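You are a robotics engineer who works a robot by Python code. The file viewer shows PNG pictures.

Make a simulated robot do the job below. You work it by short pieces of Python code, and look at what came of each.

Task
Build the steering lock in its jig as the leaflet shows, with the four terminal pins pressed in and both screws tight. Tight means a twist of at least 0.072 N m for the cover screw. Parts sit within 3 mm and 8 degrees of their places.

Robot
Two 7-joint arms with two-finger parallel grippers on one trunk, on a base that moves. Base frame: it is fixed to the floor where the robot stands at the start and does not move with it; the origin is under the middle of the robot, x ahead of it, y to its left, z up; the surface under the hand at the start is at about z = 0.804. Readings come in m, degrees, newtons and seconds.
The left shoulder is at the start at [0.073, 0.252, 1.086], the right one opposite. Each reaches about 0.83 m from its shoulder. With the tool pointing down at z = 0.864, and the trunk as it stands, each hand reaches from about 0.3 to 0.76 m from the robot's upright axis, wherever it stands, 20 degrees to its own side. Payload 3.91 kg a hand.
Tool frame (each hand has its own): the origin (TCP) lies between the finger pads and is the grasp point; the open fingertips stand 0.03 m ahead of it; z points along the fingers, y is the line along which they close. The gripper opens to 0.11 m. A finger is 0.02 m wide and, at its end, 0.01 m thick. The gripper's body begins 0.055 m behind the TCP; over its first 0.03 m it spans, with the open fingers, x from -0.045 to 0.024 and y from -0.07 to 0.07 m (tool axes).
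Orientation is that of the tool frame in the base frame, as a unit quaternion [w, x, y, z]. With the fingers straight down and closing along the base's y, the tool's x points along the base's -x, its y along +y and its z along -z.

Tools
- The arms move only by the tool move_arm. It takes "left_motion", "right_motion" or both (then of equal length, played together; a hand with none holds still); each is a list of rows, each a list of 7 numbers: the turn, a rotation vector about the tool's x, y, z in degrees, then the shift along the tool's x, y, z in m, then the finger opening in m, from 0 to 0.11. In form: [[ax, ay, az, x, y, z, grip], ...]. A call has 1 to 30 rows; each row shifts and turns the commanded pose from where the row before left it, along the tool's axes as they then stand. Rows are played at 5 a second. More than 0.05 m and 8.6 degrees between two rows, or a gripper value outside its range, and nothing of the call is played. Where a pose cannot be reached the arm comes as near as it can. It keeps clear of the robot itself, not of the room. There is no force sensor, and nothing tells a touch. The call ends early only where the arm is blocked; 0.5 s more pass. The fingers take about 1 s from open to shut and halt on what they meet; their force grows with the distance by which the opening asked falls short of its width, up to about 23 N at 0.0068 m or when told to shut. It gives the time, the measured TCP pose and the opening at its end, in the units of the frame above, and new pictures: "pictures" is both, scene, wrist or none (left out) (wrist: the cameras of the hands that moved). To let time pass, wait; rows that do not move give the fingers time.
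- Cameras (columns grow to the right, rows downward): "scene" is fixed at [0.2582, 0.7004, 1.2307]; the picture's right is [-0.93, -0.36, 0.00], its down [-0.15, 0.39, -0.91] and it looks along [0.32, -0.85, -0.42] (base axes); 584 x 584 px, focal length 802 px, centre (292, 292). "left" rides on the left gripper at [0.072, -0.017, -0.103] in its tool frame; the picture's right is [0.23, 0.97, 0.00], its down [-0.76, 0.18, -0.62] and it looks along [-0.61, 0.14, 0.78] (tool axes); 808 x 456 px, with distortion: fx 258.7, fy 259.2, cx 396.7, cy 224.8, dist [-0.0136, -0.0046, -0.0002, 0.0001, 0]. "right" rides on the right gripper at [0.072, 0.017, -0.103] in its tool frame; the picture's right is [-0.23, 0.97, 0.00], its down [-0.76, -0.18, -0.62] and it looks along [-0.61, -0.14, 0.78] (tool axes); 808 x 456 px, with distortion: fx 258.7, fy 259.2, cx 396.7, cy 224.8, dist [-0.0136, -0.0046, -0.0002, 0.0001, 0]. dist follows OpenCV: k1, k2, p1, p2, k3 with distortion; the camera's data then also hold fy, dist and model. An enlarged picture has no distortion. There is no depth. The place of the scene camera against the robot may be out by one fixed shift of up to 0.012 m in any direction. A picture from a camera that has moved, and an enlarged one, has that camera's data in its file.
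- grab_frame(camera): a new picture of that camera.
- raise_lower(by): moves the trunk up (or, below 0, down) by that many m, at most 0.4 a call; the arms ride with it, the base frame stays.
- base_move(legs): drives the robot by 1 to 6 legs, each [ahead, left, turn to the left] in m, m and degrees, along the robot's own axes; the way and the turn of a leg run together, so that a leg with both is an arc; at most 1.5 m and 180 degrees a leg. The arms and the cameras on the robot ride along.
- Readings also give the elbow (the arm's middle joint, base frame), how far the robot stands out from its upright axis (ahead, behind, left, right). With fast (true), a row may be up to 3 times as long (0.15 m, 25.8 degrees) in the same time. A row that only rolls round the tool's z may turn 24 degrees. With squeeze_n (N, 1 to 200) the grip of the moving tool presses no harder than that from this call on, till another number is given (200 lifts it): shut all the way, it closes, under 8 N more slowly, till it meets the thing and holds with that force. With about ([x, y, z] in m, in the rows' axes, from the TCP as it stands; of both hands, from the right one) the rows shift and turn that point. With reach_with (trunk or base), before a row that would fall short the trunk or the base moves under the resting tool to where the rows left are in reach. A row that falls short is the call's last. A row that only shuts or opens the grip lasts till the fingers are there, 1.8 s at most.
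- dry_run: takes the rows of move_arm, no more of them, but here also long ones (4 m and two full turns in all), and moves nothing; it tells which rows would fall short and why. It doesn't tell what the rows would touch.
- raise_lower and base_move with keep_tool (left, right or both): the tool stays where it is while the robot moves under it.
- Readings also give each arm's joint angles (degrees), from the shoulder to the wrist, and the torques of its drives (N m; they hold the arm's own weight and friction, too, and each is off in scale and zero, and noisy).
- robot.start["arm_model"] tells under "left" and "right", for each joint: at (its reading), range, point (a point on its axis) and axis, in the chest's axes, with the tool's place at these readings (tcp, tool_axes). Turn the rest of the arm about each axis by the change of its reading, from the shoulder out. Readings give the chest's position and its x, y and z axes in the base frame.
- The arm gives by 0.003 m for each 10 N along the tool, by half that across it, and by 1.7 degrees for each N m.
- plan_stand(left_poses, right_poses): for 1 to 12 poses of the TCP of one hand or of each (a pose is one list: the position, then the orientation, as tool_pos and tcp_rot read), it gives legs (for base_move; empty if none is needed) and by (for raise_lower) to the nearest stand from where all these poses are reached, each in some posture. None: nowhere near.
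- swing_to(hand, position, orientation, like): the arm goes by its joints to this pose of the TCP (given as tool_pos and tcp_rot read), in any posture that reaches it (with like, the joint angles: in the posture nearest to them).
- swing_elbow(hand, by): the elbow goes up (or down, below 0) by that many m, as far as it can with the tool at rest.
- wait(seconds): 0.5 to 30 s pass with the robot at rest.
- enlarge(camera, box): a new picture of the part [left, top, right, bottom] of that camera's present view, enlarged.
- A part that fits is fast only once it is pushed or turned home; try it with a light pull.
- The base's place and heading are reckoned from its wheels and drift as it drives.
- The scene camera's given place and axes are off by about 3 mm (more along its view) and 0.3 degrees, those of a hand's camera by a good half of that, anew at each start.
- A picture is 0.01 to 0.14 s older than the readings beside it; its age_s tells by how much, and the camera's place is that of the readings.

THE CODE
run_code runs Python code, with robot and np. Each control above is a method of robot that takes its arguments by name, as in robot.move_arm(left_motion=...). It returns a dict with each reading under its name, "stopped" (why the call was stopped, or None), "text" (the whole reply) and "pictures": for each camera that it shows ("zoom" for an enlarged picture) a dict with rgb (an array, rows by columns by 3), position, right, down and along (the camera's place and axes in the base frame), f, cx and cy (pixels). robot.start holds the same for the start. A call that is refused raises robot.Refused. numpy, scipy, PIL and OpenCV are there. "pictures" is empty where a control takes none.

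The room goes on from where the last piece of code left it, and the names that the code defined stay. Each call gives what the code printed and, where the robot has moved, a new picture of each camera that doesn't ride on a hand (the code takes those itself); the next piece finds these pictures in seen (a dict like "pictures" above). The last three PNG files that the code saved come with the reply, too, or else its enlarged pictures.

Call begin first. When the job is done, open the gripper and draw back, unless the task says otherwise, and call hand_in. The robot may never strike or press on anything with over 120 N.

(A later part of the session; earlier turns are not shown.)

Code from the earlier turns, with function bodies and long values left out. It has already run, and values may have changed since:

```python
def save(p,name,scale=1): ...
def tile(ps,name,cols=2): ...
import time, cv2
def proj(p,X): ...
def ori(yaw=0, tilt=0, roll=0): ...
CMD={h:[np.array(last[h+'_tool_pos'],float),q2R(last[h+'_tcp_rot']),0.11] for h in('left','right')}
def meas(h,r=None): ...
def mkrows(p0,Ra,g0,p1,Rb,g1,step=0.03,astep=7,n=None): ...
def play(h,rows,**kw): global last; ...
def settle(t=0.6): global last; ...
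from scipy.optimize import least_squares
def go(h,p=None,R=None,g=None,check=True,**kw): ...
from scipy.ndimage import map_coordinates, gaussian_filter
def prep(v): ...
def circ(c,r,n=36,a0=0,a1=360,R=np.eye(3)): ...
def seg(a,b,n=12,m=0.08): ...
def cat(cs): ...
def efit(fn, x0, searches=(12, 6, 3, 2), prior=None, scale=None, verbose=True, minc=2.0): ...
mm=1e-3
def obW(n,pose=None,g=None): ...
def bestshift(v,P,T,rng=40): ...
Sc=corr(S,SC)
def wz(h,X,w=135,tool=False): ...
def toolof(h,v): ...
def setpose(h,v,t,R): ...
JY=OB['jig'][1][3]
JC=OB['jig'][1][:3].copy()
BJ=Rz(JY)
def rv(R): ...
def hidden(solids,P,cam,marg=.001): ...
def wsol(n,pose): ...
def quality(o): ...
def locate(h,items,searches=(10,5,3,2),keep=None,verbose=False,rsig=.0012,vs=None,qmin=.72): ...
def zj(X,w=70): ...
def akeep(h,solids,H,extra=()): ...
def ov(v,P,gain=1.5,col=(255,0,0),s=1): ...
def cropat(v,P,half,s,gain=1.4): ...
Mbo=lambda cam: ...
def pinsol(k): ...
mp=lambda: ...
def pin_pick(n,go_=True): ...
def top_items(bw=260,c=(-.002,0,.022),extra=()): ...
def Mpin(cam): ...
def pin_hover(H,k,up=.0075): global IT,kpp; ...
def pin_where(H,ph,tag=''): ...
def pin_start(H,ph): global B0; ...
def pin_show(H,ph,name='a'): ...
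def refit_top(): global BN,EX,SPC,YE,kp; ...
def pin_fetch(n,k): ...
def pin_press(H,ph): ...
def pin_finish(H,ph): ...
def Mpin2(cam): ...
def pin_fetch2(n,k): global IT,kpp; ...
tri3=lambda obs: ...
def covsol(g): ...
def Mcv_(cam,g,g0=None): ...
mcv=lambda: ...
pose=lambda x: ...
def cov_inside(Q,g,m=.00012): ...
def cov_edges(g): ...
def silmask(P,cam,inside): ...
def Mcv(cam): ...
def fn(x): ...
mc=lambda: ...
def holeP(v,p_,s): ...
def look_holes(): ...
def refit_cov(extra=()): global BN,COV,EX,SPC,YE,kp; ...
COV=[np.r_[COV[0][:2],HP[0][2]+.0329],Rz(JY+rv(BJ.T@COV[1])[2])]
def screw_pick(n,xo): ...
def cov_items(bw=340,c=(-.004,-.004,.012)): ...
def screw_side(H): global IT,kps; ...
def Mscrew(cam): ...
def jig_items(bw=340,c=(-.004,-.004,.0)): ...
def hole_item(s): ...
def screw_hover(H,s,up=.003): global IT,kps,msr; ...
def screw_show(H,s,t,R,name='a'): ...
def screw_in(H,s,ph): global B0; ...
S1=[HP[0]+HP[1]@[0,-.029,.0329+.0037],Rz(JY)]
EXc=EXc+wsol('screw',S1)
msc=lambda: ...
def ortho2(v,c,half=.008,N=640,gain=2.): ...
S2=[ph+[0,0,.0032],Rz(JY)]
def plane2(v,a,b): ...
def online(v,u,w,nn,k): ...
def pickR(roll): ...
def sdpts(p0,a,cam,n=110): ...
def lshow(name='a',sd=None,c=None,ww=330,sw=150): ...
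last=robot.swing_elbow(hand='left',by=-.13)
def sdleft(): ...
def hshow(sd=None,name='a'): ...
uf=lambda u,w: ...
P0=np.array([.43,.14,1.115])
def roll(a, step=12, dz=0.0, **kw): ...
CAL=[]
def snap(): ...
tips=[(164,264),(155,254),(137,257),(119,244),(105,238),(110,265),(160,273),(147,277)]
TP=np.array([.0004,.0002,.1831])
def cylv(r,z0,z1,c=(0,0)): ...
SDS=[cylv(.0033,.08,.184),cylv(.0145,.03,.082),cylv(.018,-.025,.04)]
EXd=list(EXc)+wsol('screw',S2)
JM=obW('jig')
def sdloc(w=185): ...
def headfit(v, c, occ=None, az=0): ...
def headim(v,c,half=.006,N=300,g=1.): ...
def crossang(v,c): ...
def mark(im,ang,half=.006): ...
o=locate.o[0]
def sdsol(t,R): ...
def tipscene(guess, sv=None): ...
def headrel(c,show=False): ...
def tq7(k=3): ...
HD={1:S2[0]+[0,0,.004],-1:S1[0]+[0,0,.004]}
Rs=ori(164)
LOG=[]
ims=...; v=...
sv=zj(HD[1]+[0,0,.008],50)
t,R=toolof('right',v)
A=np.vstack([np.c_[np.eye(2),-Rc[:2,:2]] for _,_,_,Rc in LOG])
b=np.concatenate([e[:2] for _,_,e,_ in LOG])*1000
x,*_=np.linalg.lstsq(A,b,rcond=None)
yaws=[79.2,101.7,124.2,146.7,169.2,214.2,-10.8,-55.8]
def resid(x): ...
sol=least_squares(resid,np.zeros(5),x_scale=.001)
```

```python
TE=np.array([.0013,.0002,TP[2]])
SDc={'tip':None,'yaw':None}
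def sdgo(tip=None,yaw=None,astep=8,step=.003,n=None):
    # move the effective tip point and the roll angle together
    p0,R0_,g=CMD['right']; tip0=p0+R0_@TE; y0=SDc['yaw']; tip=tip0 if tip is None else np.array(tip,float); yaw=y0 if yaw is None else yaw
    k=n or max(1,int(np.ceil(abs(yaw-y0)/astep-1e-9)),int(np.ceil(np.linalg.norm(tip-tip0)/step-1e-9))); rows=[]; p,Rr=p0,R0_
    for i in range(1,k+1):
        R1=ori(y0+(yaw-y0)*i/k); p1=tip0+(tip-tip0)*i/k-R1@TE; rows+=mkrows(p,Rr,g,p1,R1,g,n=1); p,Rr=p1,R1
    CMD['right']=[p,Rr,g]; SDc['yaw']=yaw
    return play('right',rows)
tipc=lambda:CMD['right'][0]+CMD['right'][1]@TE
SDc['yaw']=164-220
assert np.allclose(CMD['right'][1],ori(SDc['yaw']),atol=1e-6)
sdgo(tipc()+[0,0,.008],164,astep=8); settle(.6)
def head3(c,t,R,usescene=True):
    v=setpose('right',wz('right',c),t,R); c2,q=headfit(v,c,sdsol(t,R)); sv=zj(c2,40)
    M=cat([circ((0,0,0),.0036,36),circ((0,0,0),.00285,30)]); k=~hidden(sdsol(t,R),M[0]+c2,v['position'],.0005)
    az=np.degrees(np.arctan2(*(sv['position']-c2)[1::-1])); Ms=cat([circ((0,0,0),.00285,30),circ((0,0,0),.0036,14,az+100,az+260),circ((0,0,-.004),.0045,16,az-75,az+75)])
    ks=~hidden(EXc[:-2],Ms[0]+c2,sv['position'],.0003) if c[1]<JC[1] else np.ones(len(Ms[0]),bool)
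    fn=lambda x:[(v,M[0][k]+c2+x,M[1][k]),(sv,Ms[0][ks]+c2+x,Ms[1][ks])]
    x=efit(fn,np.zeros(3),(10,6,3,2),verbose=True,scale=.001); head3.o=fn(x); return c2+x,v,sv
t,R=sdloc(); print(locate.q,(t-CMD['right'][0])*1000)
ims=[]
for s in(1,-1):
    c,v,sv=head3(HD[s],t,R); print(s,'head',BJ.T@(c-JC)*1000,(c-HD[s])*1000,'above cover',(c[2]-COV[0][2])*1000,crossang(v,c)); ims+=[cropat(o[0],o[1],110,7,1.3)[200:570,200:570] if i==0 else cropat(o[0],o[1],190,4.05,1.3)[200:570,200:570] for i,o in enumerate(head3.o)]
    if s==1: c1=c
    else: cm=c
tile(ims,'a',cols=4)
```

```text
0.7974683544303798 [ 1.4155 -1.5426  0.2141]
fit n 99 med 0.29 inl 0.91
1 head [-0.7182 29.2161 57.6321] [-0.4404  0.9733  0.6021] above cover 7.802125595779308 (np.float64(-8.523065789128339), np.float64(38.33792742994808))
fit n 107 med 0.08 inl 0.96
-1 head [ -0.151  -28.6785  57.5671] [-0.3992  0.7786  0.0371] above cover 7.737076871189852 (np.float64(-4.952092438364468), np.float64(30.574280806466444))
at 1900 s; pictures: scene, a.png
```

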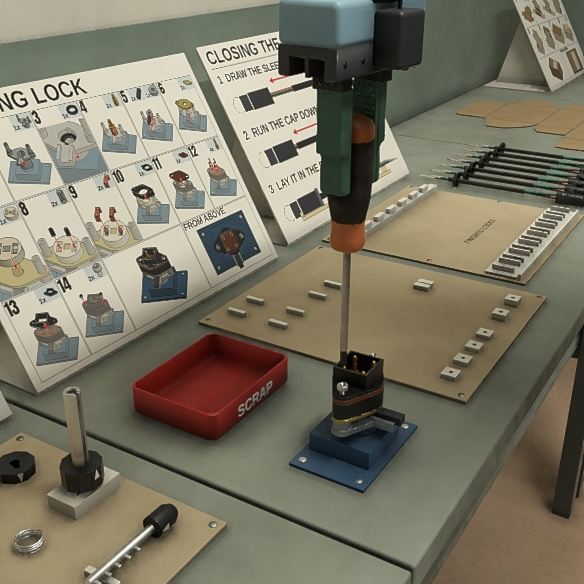

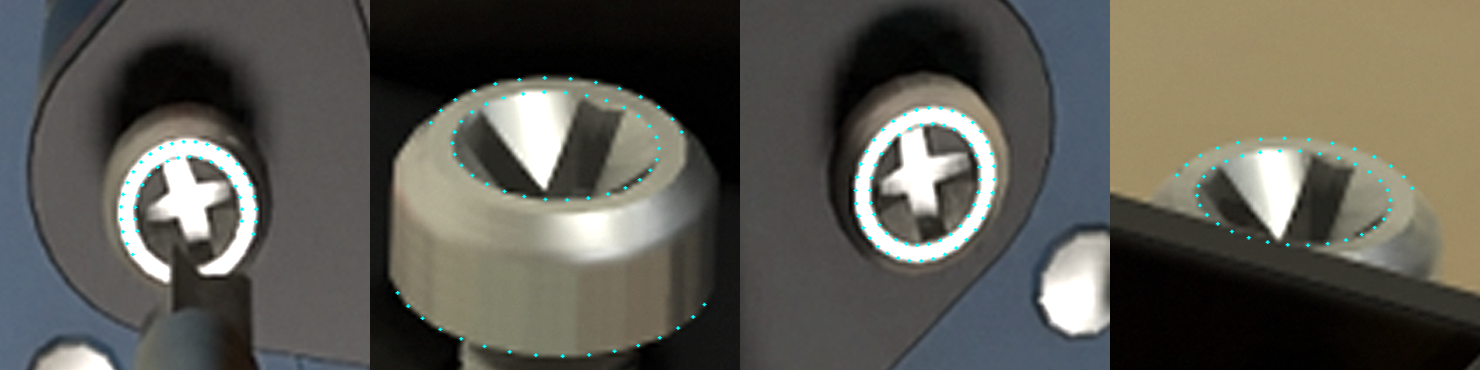

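```python
HD={1:c1,-1:cm}
RING=cat([circ((0,0,0),.0036,36),circ((0,0,0),.00285,30)])
def shaftM(tip,R,cam):
    az=cam-tip; u=np.array([-az[1],az[0],0]); u/=np.linalg.norm(u); up=-R[:,2]; a0=np.degrees(np.arctan2(az[1],az[0]))
    cs=[seg(tip+s*.003*u+up*.017,tip+s*.003*u+up*.034,14,0) for s in(1,-1)]
    cs.append(circ(tip+up*.0158,.003,12,a0-55,a0+55)); return cat(cs)
def tipm(s,head=True,show=None):
    c=HD[s]; v=wz('right',c); t,R=toolof('right',v); tip=t+R@TP
    sv=zj(tip+[0,0,.014],64)
    if head:
        c2,q=headfit(v,c,sdsol(t,R)); x0=np.r_[(c-c2)[:2],0]; k=~hidden(sdsol(t+x0,R),RING[0]+c,v['position']+x0,.0006)
    else: x0=np.zeros(3); k=np.zeros(len(RING[0]),bool)
    def fn(x):
        o=[(sv,*shaftM(tip+x,R,sv['position']))]
        if k.sum()>5: o.append((setpose('right',v,t+x,R),RING[0][k]+c,RING[1][k]))
        return o
    P,T=shaftM(tip+x0,R,sv['position']); sh=bestshift(sv,P,T,24); dist=(tip-sv['position'])@sv['along']
    x0=x0+sh[0]*sv['right']*dist/sv['f']*(0 if head else 1)+np.array([0,0,-sh[1]*dist/sv['f']/abs(sv['down'][2])])
    x=efit(fn,x0,(12,6,3,2) if head else (4,2),prior=lambda x:x/.002*.3,verbose=False,scale=.001); tipm.q=[round(quality([o]),2) for o in fn(x)]; tipm.v=setpose('right',v,t+x,R); tipm.sv=sv; tipm.t=t+x; tipm.R=R; tipm.d=x
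    if show:
        o=fn(x); a=ov(sv,np.vstack([o[0][1],tip+x,circ(c,.0036,20)[0]]),1.5,s=1.3); b=headim(tipm.v,c,.008,N=a.shape[0]); tile([a,b],show)
    return tip+x-c
def sdalign(s,up=.002,tol=.55,nmax=10):
    for i in range(nmax):
        e=tipm(s); print('  tip-head',(e*1000).round(2),tipm.q,'cmd-head',((tipc()-HD[s])*1000).round(2))
        d=np.array([0,0,up])-e
        if np.linalg.norm(d[:2])<tol*mm and abs(d[2])<.0009: return e,True
        assert np.linalg.norm(d[:2])<.006
        sdgo(tipc()+d*(1 if i==0 else .7)); settle(.5)
    return e,False
sdgo(HD[1]+[-.0016,.0012,.006]); settle(.6)
e=tipm(1,show='a'); print(e*1000,tipm.q,tipm.d*1000)
```

```text
[-0.1164  0.5459  8.4887] [np.float64(0.75), np.float64(0.94)] [ 1.3554 -0.0559  0.5264]
at 1902 s; pictures: scene, a.png
```

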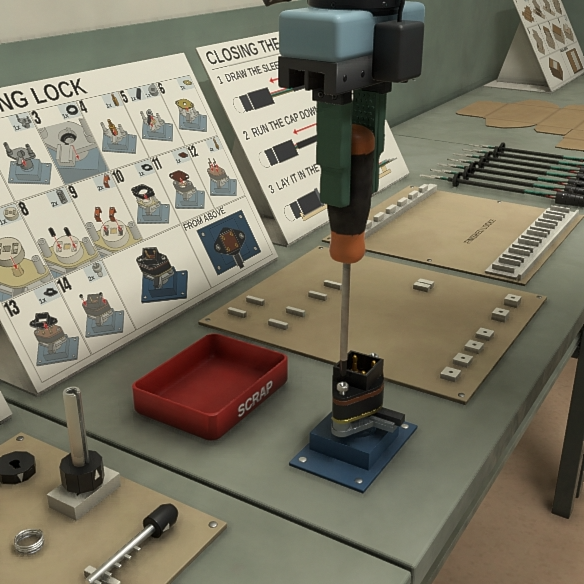

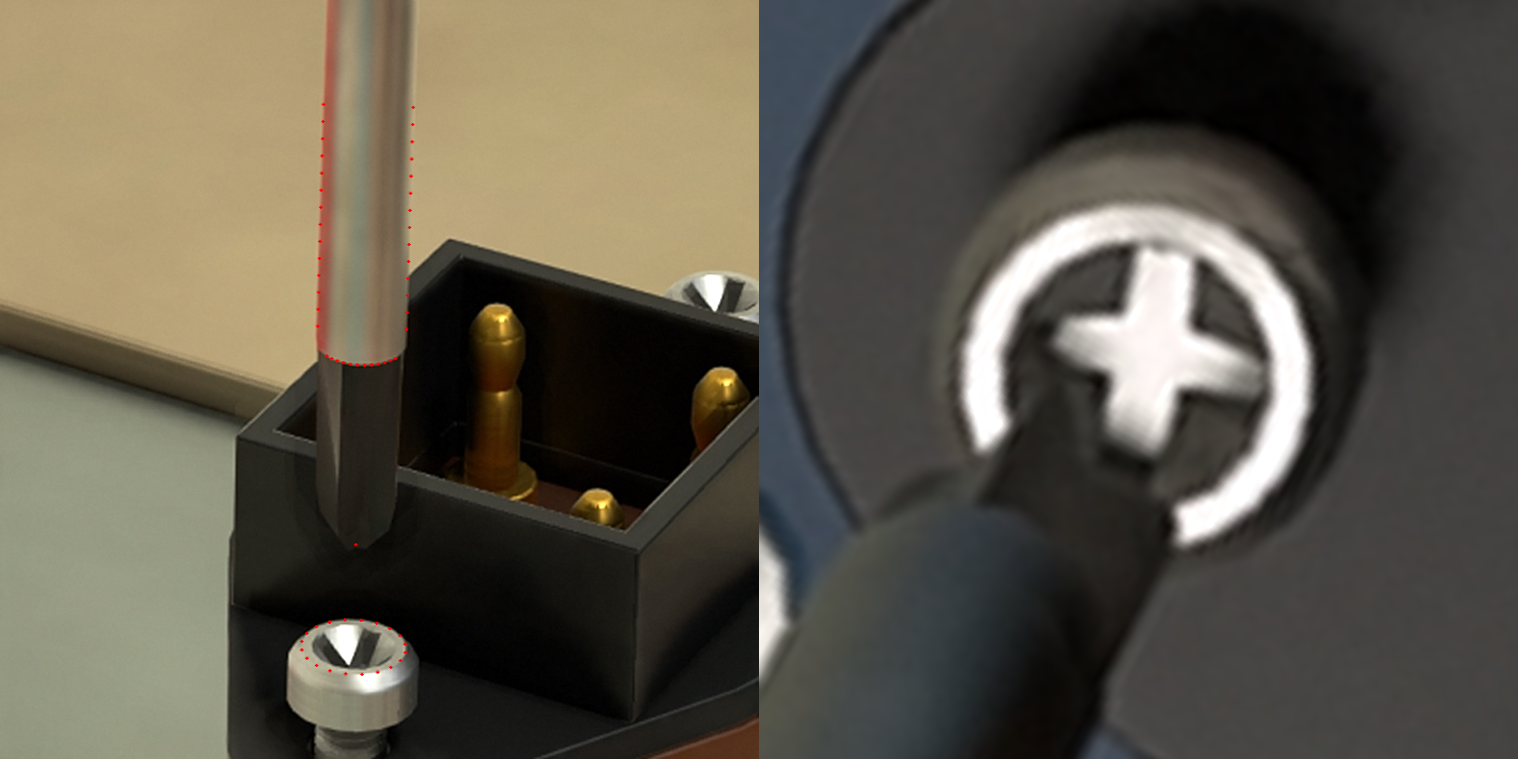

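```python
e,ok=sdalign(1,.002); print(ok)
B=e-(tipc()-HD[1]); print('bias',B*1000)
def sddown(s,B,steps,stop=1.4):
    for d in steps:
        sdgo(tipc()+[0,0,-d*mm]); settle(.5); e=tipm(s); lag=(e-(tipc()-HD[s])-B)*1000
        print('  tip',(e*1000).round(2),'lag',lag.round(2),tipm.q,'tq',last['right_joint torques'])
        if lag[2]>stop: break
    return e,lag
if ok:
    e,lag=sddown(1,B,[e[2]*1000+1.5,1,1,1,1,1]); tipm(1,show='a')
```

```text
tip-head [-0.12  0.54  8.49] [np.float64(0.72), np.float64(0.94)] cmd-head [-1.6  1.2  6. ]
  tip-head [-0.79  0.59  2.02] [np.float64(0.75), np.float64(0.97)] cmd-head [-1.48  0.66 -0.49]
  tip-head [-0.38 -0.35  1.73] [np.float64(0.78), np.float64(0.62)] cmd-head [-0.93  0.25 -0.5 ]
True
bias [ 0.5523 -0.597   2.2326]
  tip [-0.17 -0.62 -0.2 ] lag [ 0.21 -0.26  1.3 ] [np.float64(0.75), np.float64(0.4)] tq [20.48, 2.05, 7.95, -0.54, -0.06, 0.0, -0.02]
  tip [-0.23 -0.61 -1.46] lag [ 0.15 -0.26  1.04] [np.float64(0.75), np.float64(0.86)] tq [20.01, 2.51, 7.33, -0.61, -0.13, -0.18, -0.02]
  tip [-0.16 -0.   -2.92] lag [0.22 0.35 0.58] [np.float64(0.65), np.float64(0.81)] tq [19.7, 2.31, 6.96, -0.46, -0.08, -0.22, -0.01]
  tip [-0.14 -0.05 -2.97] lag [0.24 0.3  1.53] [np.float64(0.7), np.float64(0.87)] tq [19.14, 1.88, 6.57, -0.46, -0.1, -0.2, -0.01]
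at 1910 s; pictures: scene, a.png
```

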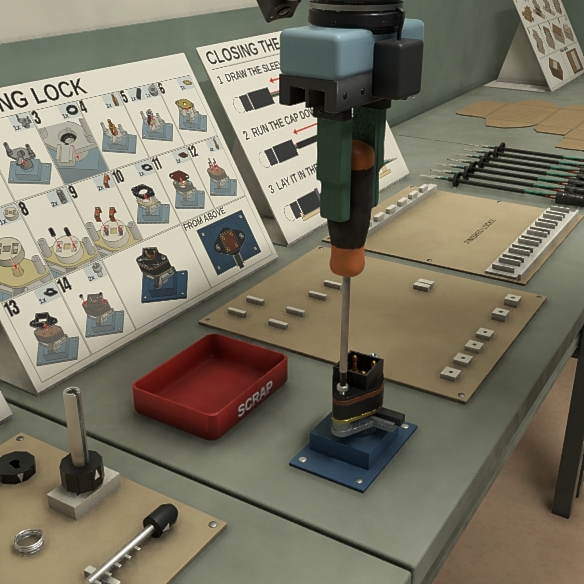

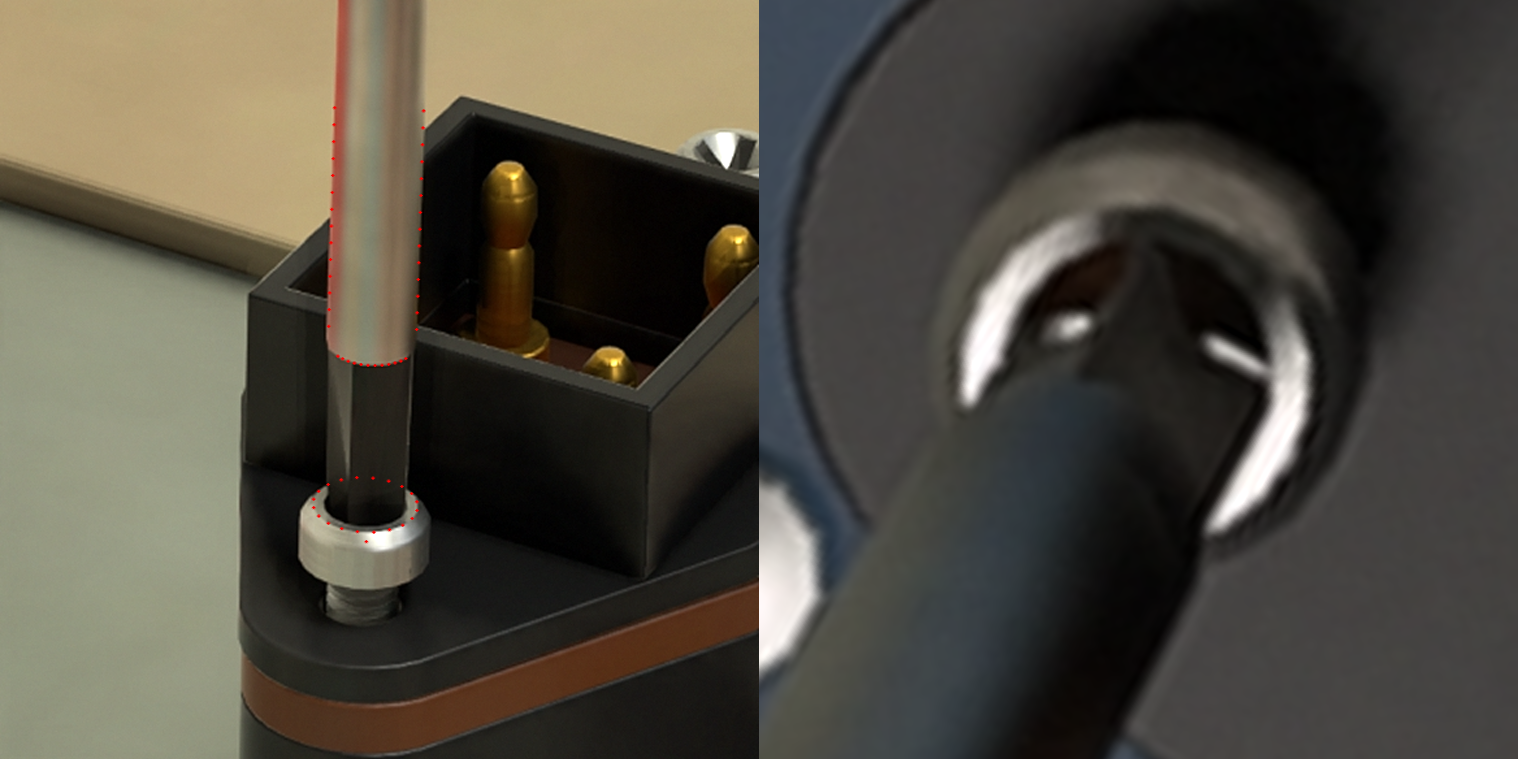

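```python
def sdturn(s,B,total,stepdeg=22,pitch=.0008,tqmax=.07,base=-.03,want=2.0,meas_=True,k=2):
    done=0
    while done<total-1e-6:
        a=min(stepdeg,total-done); sdgo(tipc()+[0,0,-pitch*a/360],SDc['yaw']-a,astep=7.5); done+=a; settle(.5); tq=tq7(k)
        e=tipm(s); lag=(e-(tipc()-HD[s])-B)*1000
        print('turn %3.0f j7 %4.0f tq %.3f'%(done,last['right_joint angles'][6],tq),'tip',(e*1000).round(2),'lag',lag.round(2),np.array(tipm.q),last['right_joint torques'][:6],last['right_grip_width'])
        if abs(tq-base)>tqmax or lag[2]>4.5: print('stop'); break
    return e,lag,tq
sdgo(tipc()+[0,0,-.0007]); settle(.5)
e,lag,tq=sdturn(1,B,88); tipm(1,show='a')
```

```text
turn  22 j7  -57 tq -0.020 tip [-0.15  0.02 -3.06] lag [0.23 0.38 2.19] [0.6  0.93] [17.62, 1.34, 5.73, -0.3, 0.16, -0.15] 0.029
turn  44 j7  -35 tq -0.015 tip [-0.11  0.13 -3.07] lag [0.27 0.48 2.23] [0.57 0.94] [18.78, 1.78, 6.67, -0.42, -0.04, 0.0] 0.029
turn  66 j7  -13 tq 0.010 tip [ 0.14 -0.52 -3.4 ] lag [ 0.52 -0.16  1.95] [0.95 0.62] [18.71, 2.13, 6.39, -0.72, -0.13, -0.23] 0.029
turn  88 j7    9 tq -0.015 tip [-0.11  0.18 -3.09] lag [0.27 0.53 2.31] [0.62 0.93] [18.65, 1.99, 6.54, -0.6, 0.02, -0.02] 0.029
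at 1924 s; pictures: scene, a.png
```

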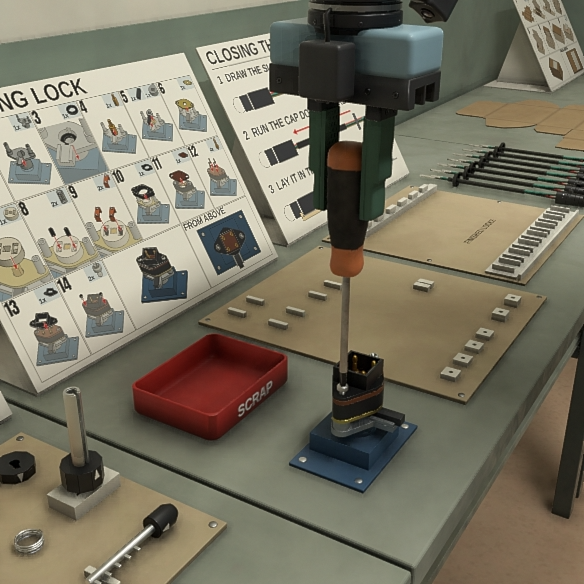

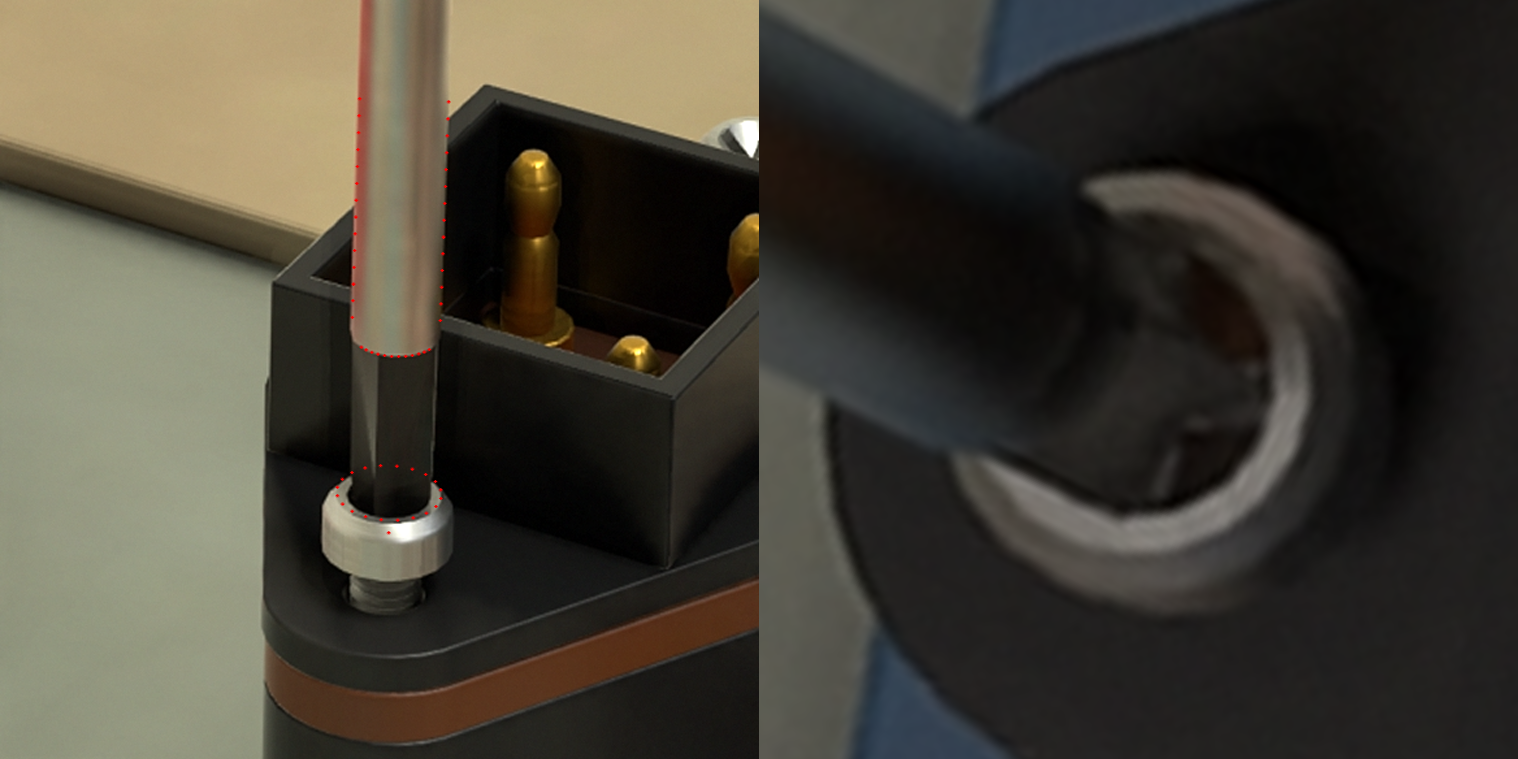

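```python
e,lag,tq=sdturn(1,B,132); tipm(1,show='a'); print(SDc)
```

```text
turn  22 j7   30 tq -0.005 tip [ 0.11  0.23 -3.46] lag [0.49 0.58 1.98] [0.62 1.  ] [17.99, 1.91, 5.95, -0.78, -0.03, 0.01] 0.029
turn  44 j7   52 tq -0.010 tip [ 0.16  0.24 -3.36] lag [0.54 0.59 2.13] [0.7 0.8] [18.71, 2.57, 6.29, -1.13, -0.2, 0.04] 0.029
turn  66 j7   74 tq -0.015 tip [-0.25  0.87 -2.89] lag [0.13 1.22 2.66] [0.98 0.44] [18.57, 2.56, 6.42, -1.1, -0.09, 0.04] 0.029
turn  88 j7   96 tq 0.000 tip [-0.3   0.83 -2.88] lag [0.08 1.18 2.72] [0.62 0.56] [18.51, 2.65, 6.35, -1.31, -0.02, -0.07] 0.029
turn 110 j7  118 tq -0.010 tip [ 0.04  0.49 -2.9 ] lag [0.42 0.84 2.74] [0.68 0.52] [18.76, 3.11, 6.4, -1.31, -0.13, -0.1] 0.029
turn 132 j7  139 tq -0.015 tip [-0.05  0.66 -3.12] lag [0.33 1.01 2.57] [0.9  0.56] [18.21, 2.32, 6.54, -1.23, 0.2, 0.0] 0.029
{'tip': None, 'yaw': -56}
at 1942 s; pictures: scene, a.png
```

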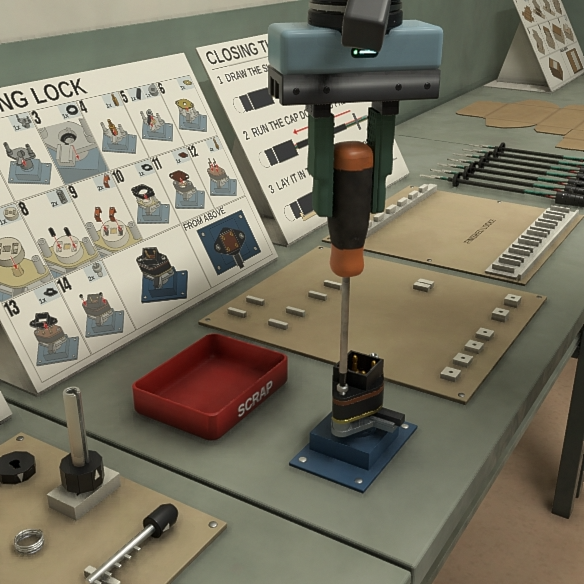

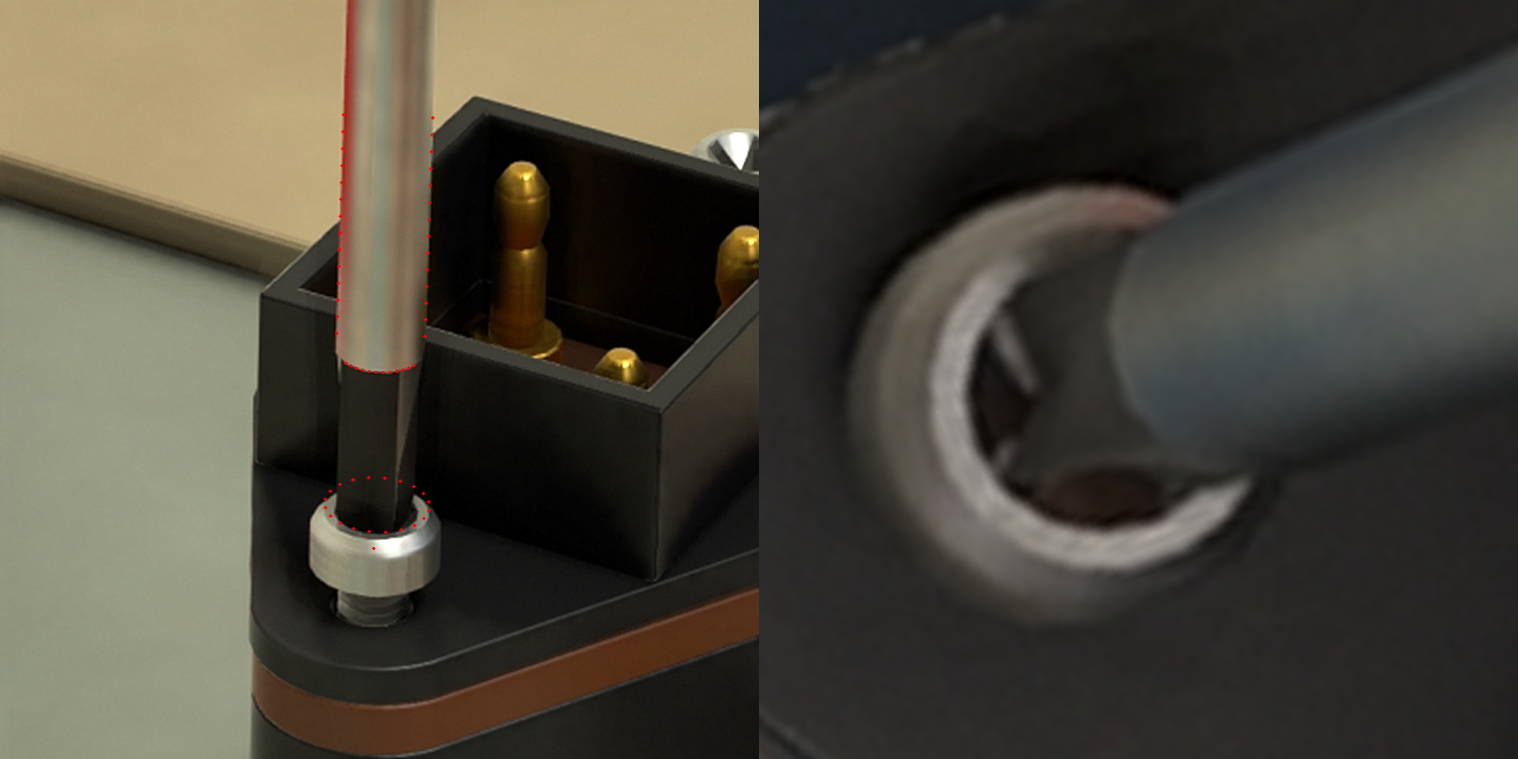

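```python
def sdout(back=270,up=.016):
    sdgo(yaw=SDc['yaw']+3); sdgo(tipc()+[0,0,.007],step=.0025); sdgo(tipc()+[0,0,up-.007],step=.005)
    if back: sdgo(yaw=SDc['yaw']+back-3,astep=8.4)
    settle(.6)
def heads(ss=(1,),name='a'):
    t,R=sdloc(); ims=[]; out={}
    for s in ss:
        c,v,sv=head3(HD[s],t,R); print(s,'locq %.2f'%locate.q,'head',(BJ.T@(c-JC)*1000).round(2),'above cover %.2f'%((c[2]-COV[0][2])*1000),'cross',np.round(crossang(v,c),1),'yaw+6 mod 90:',(SDc['yaw']+6+45)%90-45); out[s]=c
        o=head3.o; ims+=[mark(headim(v,c,N=450),SDc['yaw']+6),ov(o[1][0],o[1][1],1.3)[67:517,67:517]]
    tile(ims,name,cols=4 if len(ss)>1 else 2); return out
sdout(270,.02)
hh=heads((1,-1))
```

```text
fit n 106 med 0.33 inl 0.92
1 locq 0.88 head [-0.64 29.18 57.18] above cover 7.35 cross [-37.9  37.3] yaw+6 mod 90: 40
fit n 107 med 0.19 inl 0.88
-1 locq 0.88 head [ -0.28 -28.78  57.56] above cover 7.73 cross [19.8  5.9] yaw+6 mod 90: 40
at 1952 s; pictures: scene, a.png
```

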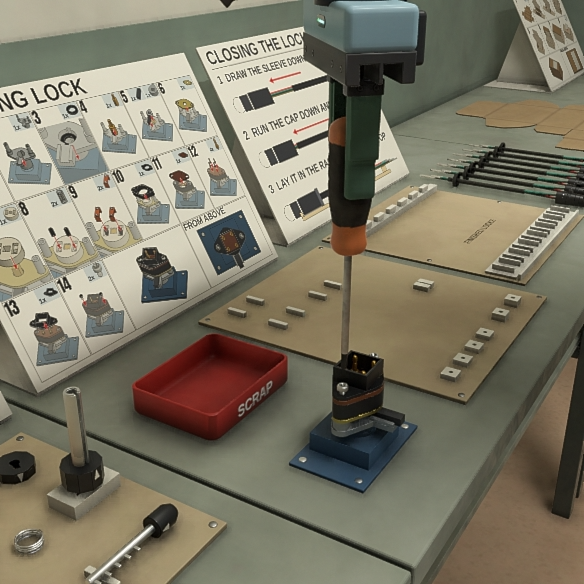

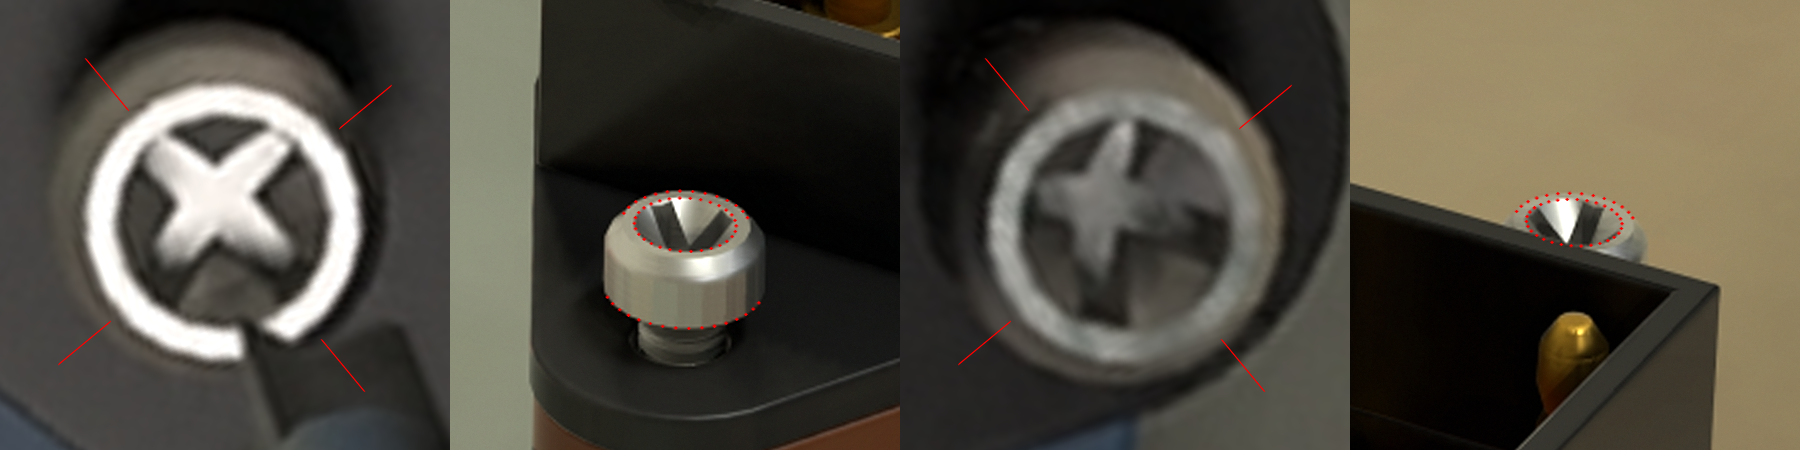

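```python
def engage(s):
    global B
    sdgo(HD[s]+[0,0,.006]-Bl[s]*[1,1,0],step=.004); settle(.5)
    e,ok=sdalign(s,.0015,tol=.65); assert ok
    B=e-(tipc()-HD[s]); Bl[s]=B.copy()
    sdgo(HD[s]+np.r_[(tipc()-HD[s])[:2],-.003-B[2]-.0003],step=.002); settle(.5)
    for i in range(6):
        e=tipm(s); lag=(e-(tipc()-HD[s])-B)*1000; print('  tip',(e*1000).round(2),'lag',lag.round(2),np.array(tipm.q),last['right_joint torques'])
        if lag[2]>1.6 and (e[2]<-.0025 or lag[2]>2.2): break
        sdgo(tipc()+[0,0,-min(max(2.1-lag[2],.6),1.2)*mm]); settle(.5)
    return e,lag
def run(s,total,chunk=30,pitch=.0008,tqmax=.05):
    done=0; tqs=[]
    while done<total-1e-6:
        a=min(chunk,total-done); sdgo(tipc()+[0,0,-pitch*a/360],SDc['yaw']-a,astep=7.5); done+=a; HD[s]=HD[s]-[0,0,pitch*a/360]
        tq=last['right_joint torques'][6]
        if tq>tqmax: tq=tq7(3)
        tqs.append(round(tq,3))
        if tq>tqmax: break
    settle(.5); e=tipm(s); print('turned',done,'tq',np.array(tqs),'tip',(e*1000).round(2),'lag',((e-(tipc()-HD[s])-B)*1000).round(2),'j7',last['right_joint angles'][6],last['right_grip_width'])
    return done,tq
Bl={1:B.copy(),-1:B.copy()}
HD.update(hh); sdgo(yaw=SDc['yaw']+4)
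for i in range(2):
    e,lag=engage(1); assert e[2]<-.0024
    done,tq=run(1,274); sdout(274,.02); hh=heads((1,),name='ab'[i]); assert abs(hh[1][2]-HD[1][2])<.0003; HD.update(hh)
```

```text
tip-head [0.52 0.11 8.23] [np.float64(0.9), np.float64(1.0)] cmd-head [-0.55  0.6   6.  ]
  tip-head [-0.55 -0.51  2.08] [np.float64(0.85), np.float64(0.96)] cmd-head [-1.07  0.49 -0.73]
  tip-head [-0.22  0.98  1.95] [np.float64(0.98), np.float64(1.0)] cmd-head [-0.69  0.85 -1.14]
  tip-head [0.01 0.03 1.98] [np.float64(0.85), np.float64(0.57)] cmd-head [-0.54  0.16 -1.45]
  tip [-0.19  0.5  -2.69] lag [-0.2   0.47  0.61] [0.98 0.57] [19.26, 1.41, 6.96, -0.36, -0.05, 0.03, -0.03]
  tip [-0.19  0.48 -2.71] lag [-0.2   0.45  1.79] [0.95 0.43] [18.91, 1.57, 6.85, -0.16, -0.12, 0.1, -0.01]
turned 274 tq [ 0.02 -0.01  0.01  0.03  0.04  0.03  0.04  0.03  0.02  0.02] tip [ 0.68  0.57 -2.64] lag [0.67 0.54 1.86] j7 139.8 0.029
fit n 101 med 0.38 inl 0.75
1 locq 0.90 head [ 0.94 29.23 56.59] above cover 6.76 cross [-31.4  17. ] yaw+6 mod 90: 44
  tip-head [ 0.91 -0.86  9.74] [np.float64(0.85), np.float64(1.0)] cmd-head [-0.55  0.14  6.  ]
  tip-head [0.05 0.69 0.63] [np.float64(0.92), np.float64(0.92)] cmd-head [-1.46  0.99 -2.24]
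  tip-head [0.08 0.74 1.38] [np.float64(0.92), np.float64(1.0)] cmd-head [-1.5   0.51 -1.63]
  tip-head [-0.4  -0.69  1.05] [np.float64(0.95), np.float64(0.96)] cmd-head [-1.55 -0.   -1.55]
  tip-head [ 0.51 -0.19  1.86] [np.float64(0.95), np.float64(1.0)] cmd-head [-1.28  0.48 -1.24]
  tip [-0.32  1.03 -2.07] lag [-0.82  1.22  1.23] [0.95 0.33] [21.03, 1.32, 8.07, -0.24, -0.23, 0.02, -0.02]
  tip [-0.22  0.83 -2.5 ] lag [-0.73  1.02  1.67] [0.95 0.27] [19.34, 1.77, 6.98, -0.1, -0.14, 0.02, -0.01]
  tip [-0.29  1.06 -2.36] lag [-0.8   1.25  2.41] [0.92 0.4 ] [19.12, 1.46, 6.74, -0.02, -0.12, 0.01, -0.01]
Traceback (most recent call last):
  File "code239", line 25, in <module>
    e,lag=engage(1); assert e[2]<-.0024
                            ^^^^^^^^^^^
AssertionError
at 1996 s; pictures: scene, a.png
```

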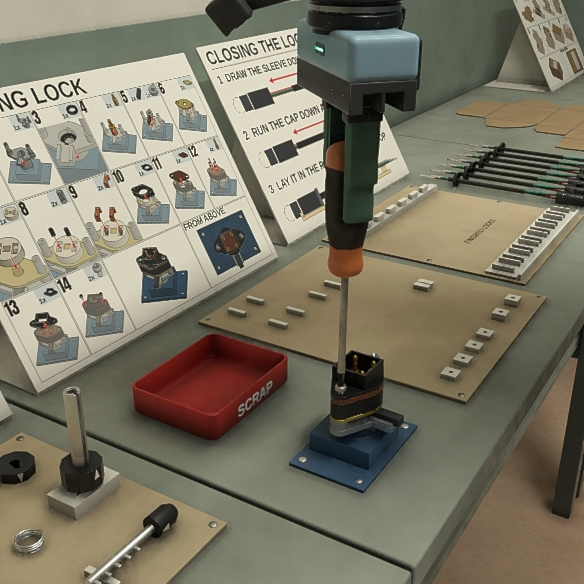

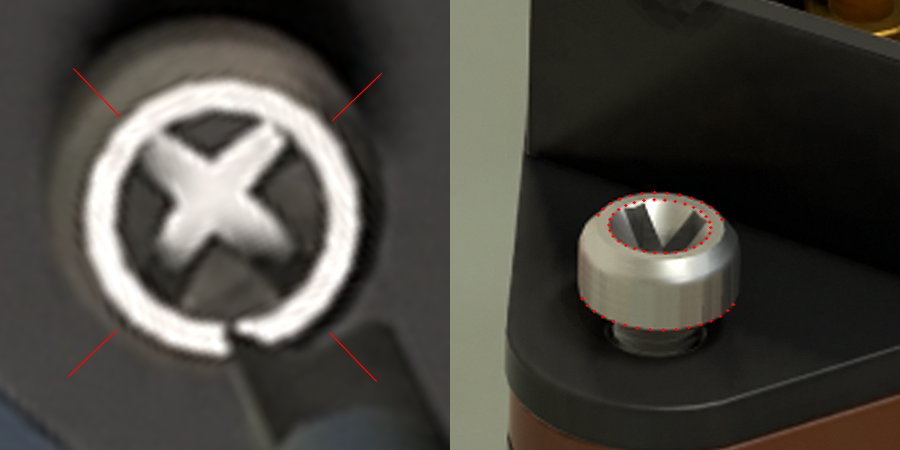

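```python
def zc(s,e):
    d=Sc['position']-HD[s]; h=np.hypot(d[0],d[1]); return e[2]-(e[:2]@d[:2]/h)*d[2]/h
def engage(s):
    global B
    sdgo(HD[s]+[0,0,.005]-Bl[s]*[1,1,0],step=.004); settle(.5)
    e,ok=sdalign(s,.002,tol=.65); assert ok
    B=e-(tipc()-HD[s]); Bl[s]=B.copy()
    sdgo(HD[s]+np.r_[(tipc()-HD[s])[:2],-.003-B[2]-.0005],step=.002); settle(.5)
    for i in range(6):
        e=tipm(s); z=zc(s,e); lag=(z-(tipc()-HD[s])[2]-B[2])*1000; print('  depth %.2f lag %.2f'%(z*1000,lag),(e*1000).round(2),np.array(tipm.q),last['right_joint torques'])
        if lag>1.5 and (z<-.0027 or lag>2.2): break
        sdgo(tipc()+[0,0,-min(max(2.0-lag,.6),1.2)*mm]); settle(.5)
    return z,lag
def run(s,total,chunk=30,pitch=.0008,tqmax=.06):
    done=0; tqs=[]
    while done<total-1e-6:
        a=min(chunk,total-done); sdgo(tipc()+[0,0,-pitch*a/360],SDc['yaw']-a,astep=7.5); done+=a; HD[s]=HD[s]-[0,0,pitch*a/360]
        tq=last['right_joint torques'][6]
        if tq>tqmax: tq=tq7(3)
        tqs.append(round(tq,3))
        if tq>tqmax: break
    settle(.5); e=tipm(s); z=zc(s,e); print('turned',done,'tq',np.array(tqs),'rest %.3f'%tq7(3),'depth %.2f lag %.2f'%(z*1000,(z-(tipc()-HD[s])[2]-B[2])*1000),(e*1000).round(2),'j7',last['right_joint angles'][6],last['right_grip_width'])
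    return done,tq
print(zc(1,e)*1000)
for i in range(2):
    if i: z,lag=engage(1); assert z<-.0026
    done,tq=run(1,274); sdout(274 if done>200 else done,.02); hh=heads((1,),name='ab'[i]); assert abs(hh[1][2]-HD[1][2])<.0003 and done==274; HD.update(hh)
```

```text
-3.0346978193975986
turned 274 tq [ 0.    0.05  0.01 -0.01  0.03  0.03 -0.07 -0.06  0.    0.01] rest -0.010 depth -2.93 lag 1.84 [ 0.44  0.8  -2.54] j7 139.7 0.029
fit n 107 med 0.32 inl 0.93
1 locq 0.85 head [ 1.56 29.5  56.  ] above cover 6.17 cross [-36.4  28.6] yaw+6 mod 90: 44
  tip-head [-0.61 -1.38  7.9 ] [np.float64(0.8), np.float64(0.97)] cmd-head [-1.79  0.67  5.  ]
  tip-head [1.19 1.26 1.65] [np.float64(0.98), np.float64(1.0)] cmd-head [-1.17  2.05 -0.9 ]
  tip-head [-0.21 -0.62  2.34] [np.float64(0.95), np.float64(0.95)] cmd-head [-2.01  1.17 -0.65]
  tip-head [-0.61  0.53  2.08] [np.float64(0.98), np.float64(0.83)] cmd-head [-1.86  1.6  -0.89]
  tip-head [0.54 0.63 2.24] [np.float64(0.95), np.float64(0.67)] cmd-head [-1.43  1.23 -0.95]
  tip-head [-0.14 -0.48  2.16] [np.float64(0.95), np.float64(1.0)] cmd-head [-1.81  0.79 -1.12]
  depth -3.00 lag 0.50 [-0.41  0.8  -2.46] [0.9  0.27] [20.0, 1.45, 7.57, -0.08, -0.04, 0.01, -0.02]
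  depth -3.20 lag 1.50 [ 0.01 -0.22 -3.34] [0.88 0.93] [18.4, 1.34, 6.23, -0.15, -0.09, 0.06, -0.03]
  depth -3.24 lag 2.06 [-0.21  0.63 -2.84] [0.88 0.44] [18.42, 1.13, 6.22, -0.13, -0.11, 0.04, 0.0]
turned 274 tq [0.03 0.01 0.01 0.04 0.03 0.01 0.02 0.04 0.02 0.02] rest -0.003 depth -3.14 lag 2.16 [-0.3   0.81 -2.61] j7 140.5 0.029
fit n 104 med 0.29 inl 0.96
1 locq 0.87 head [ 1.53 29.48 55.42] above cover 5.59 cross [-34.7  32.2] yaw+6 mod 90: 44
at 2060 s; pictures: scene, a.png, b.png
```

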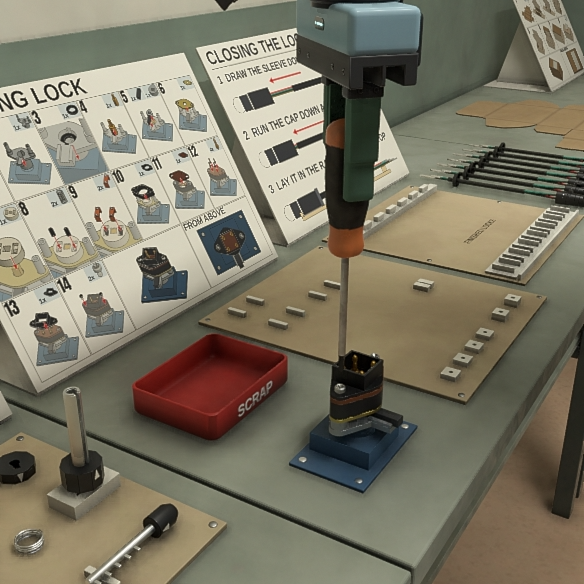

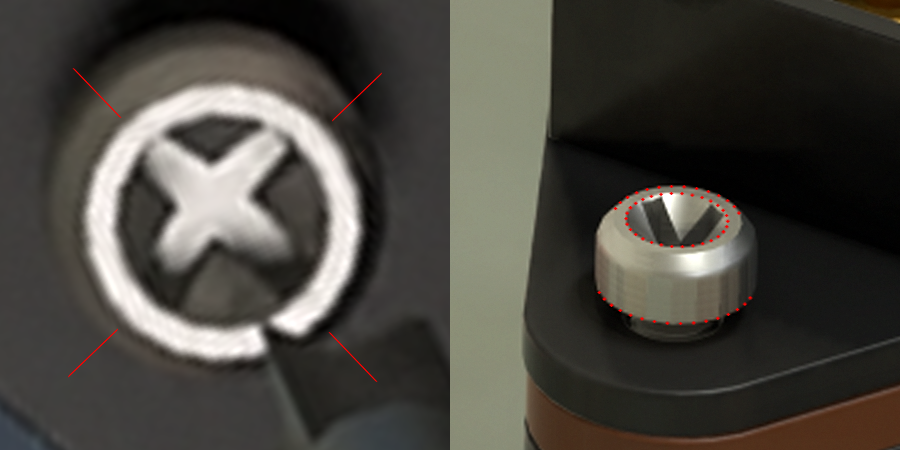

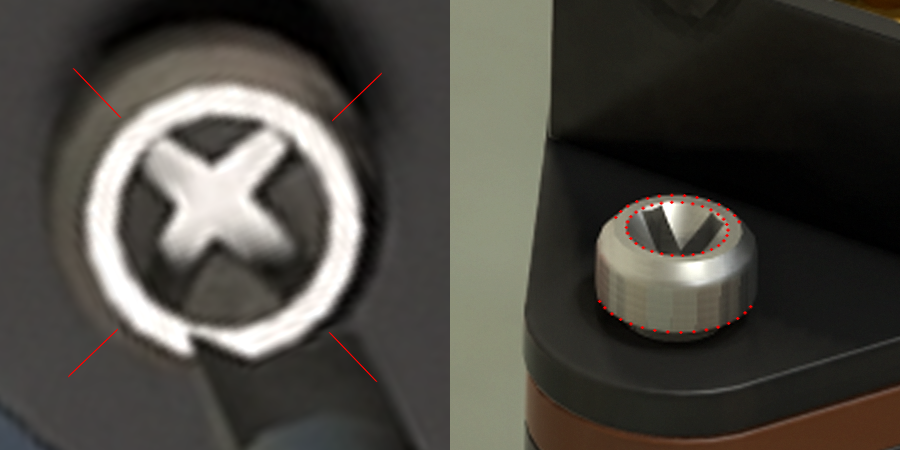

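```python
for i in range(2):
    z,lag=engage(1); assert z<-.0026
    done,tq=run(1,274); sdout(274 if done>200 else done,.022); hh=heads((1,),name='ab'[i]); assert abs(hh[1][2]-HD[1][2])<.0003 and done==274; HD.update(hh)
HD[-1]=HD[-1]+BJ@[-.0008,0,0]
hh=heads((1,-1),name='c')
```

```text
tip-head [-0.77  0.68  9.03] [np.float64(0.92), np.float64(0.92)] cmd-head [-1.67  1.27  5.  ]
  tip-head [ 0.51 -0.38  1.18] [np.float64(0.9)] cmd-head [-0.91  0.6  -2.03]
  depth -3.01 lag 0.49 [ 0.13 -0.14 -3.12] [0.88 0.96] [20.61, 0.87, 7.95, -0.02, -0.27, 0.24, -0.02]
  depth -3.09 lag 1.61 [-0.09  0.73 -2.65] [0.9  0.46] [19.5, 1.2, 7.04, 0.02, -0.19, 0.19, -0.03]
turned 274 tq [ 0.02 -0.01  0.01  0.02  0.    0.02 -0.07  0.02 -0.02  0.04] rest -0.007 depth -2.98 lag 1.72 [-0.04  0.87 -2.46] j7 139.8 0.029
fit n 100 med 0.34 inl 0.8
1 locq 0.88 head [ 1.64 29.57 54.81] above cover 4.98 cross [-35.7  27.2] yaw+6 mod 90: 44
  tip-head [0.22 1.67 9.45] [np.float64(0.95), np.float64(1.0)] cmd-head [-1.41  0.98  5.  ]
  tip-head [ 0.09 -0.7   1.95] [np.float64(0.9), np.float64(1.0)] cmd-head [-1.64 -0.69 -2.45]
  tip-head [-0.36  0.35  1.69] [np.float64(0.88), np.float64(0.94)] cmd-head [-1.7  -0.19 -2.41]
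  depth -3.10 lag 0.40 [-0.38  0.97 -2.46] [0.9  0.33] [20.36, 0.74, 7.86, 0.09, -0.02, 0.13, -0.02]
  depth -3.20 lag 1.50 [-0.27  0.73 -2.73] [0.9 0.4] [18.35, 0.89, 6.33, -0.04, -0.02, 0.15, 0.01]
  depth -3.19 lag 2.11 [-0.03 -0.13 -3.26] [0.88 0.87] [18.23, 0.95, 6.38, 0.05, -0.05, 0.12, -0.02]
turned 274 tq [0.02 0.01 0.02 0.02 0.02 0.02 0.02 0.02 0.03 0.03] rest -0.010 depth -3.04 lag 2.26 [-0.22  0.53 -2.69] j7 140.9 0.029
fit n 107 med 0.3 inl 0.94
1 locq 0.86 head [ 1.61 29.47 54.18] above cover 4.35 cross [-36.4  31.4] yaw+6 mod 90: 44
fit n 107 med 0.32 inl 0.95
1 locq 0.87 head [ 1.61 29.46 54.18] above cover 4.35 cross [-36.4  32.6] yaw+6 mod 90: 44
fit n 105 med 0.15 inl 0.9
-1 locq 0.87 head [ -1.1  -28.45  57.51] above cover 7.68 cross [32.7  6.5] yaw+6 mod 90: 44
at 2124 s; pictures: scene, a.png, b.png, c.png
```

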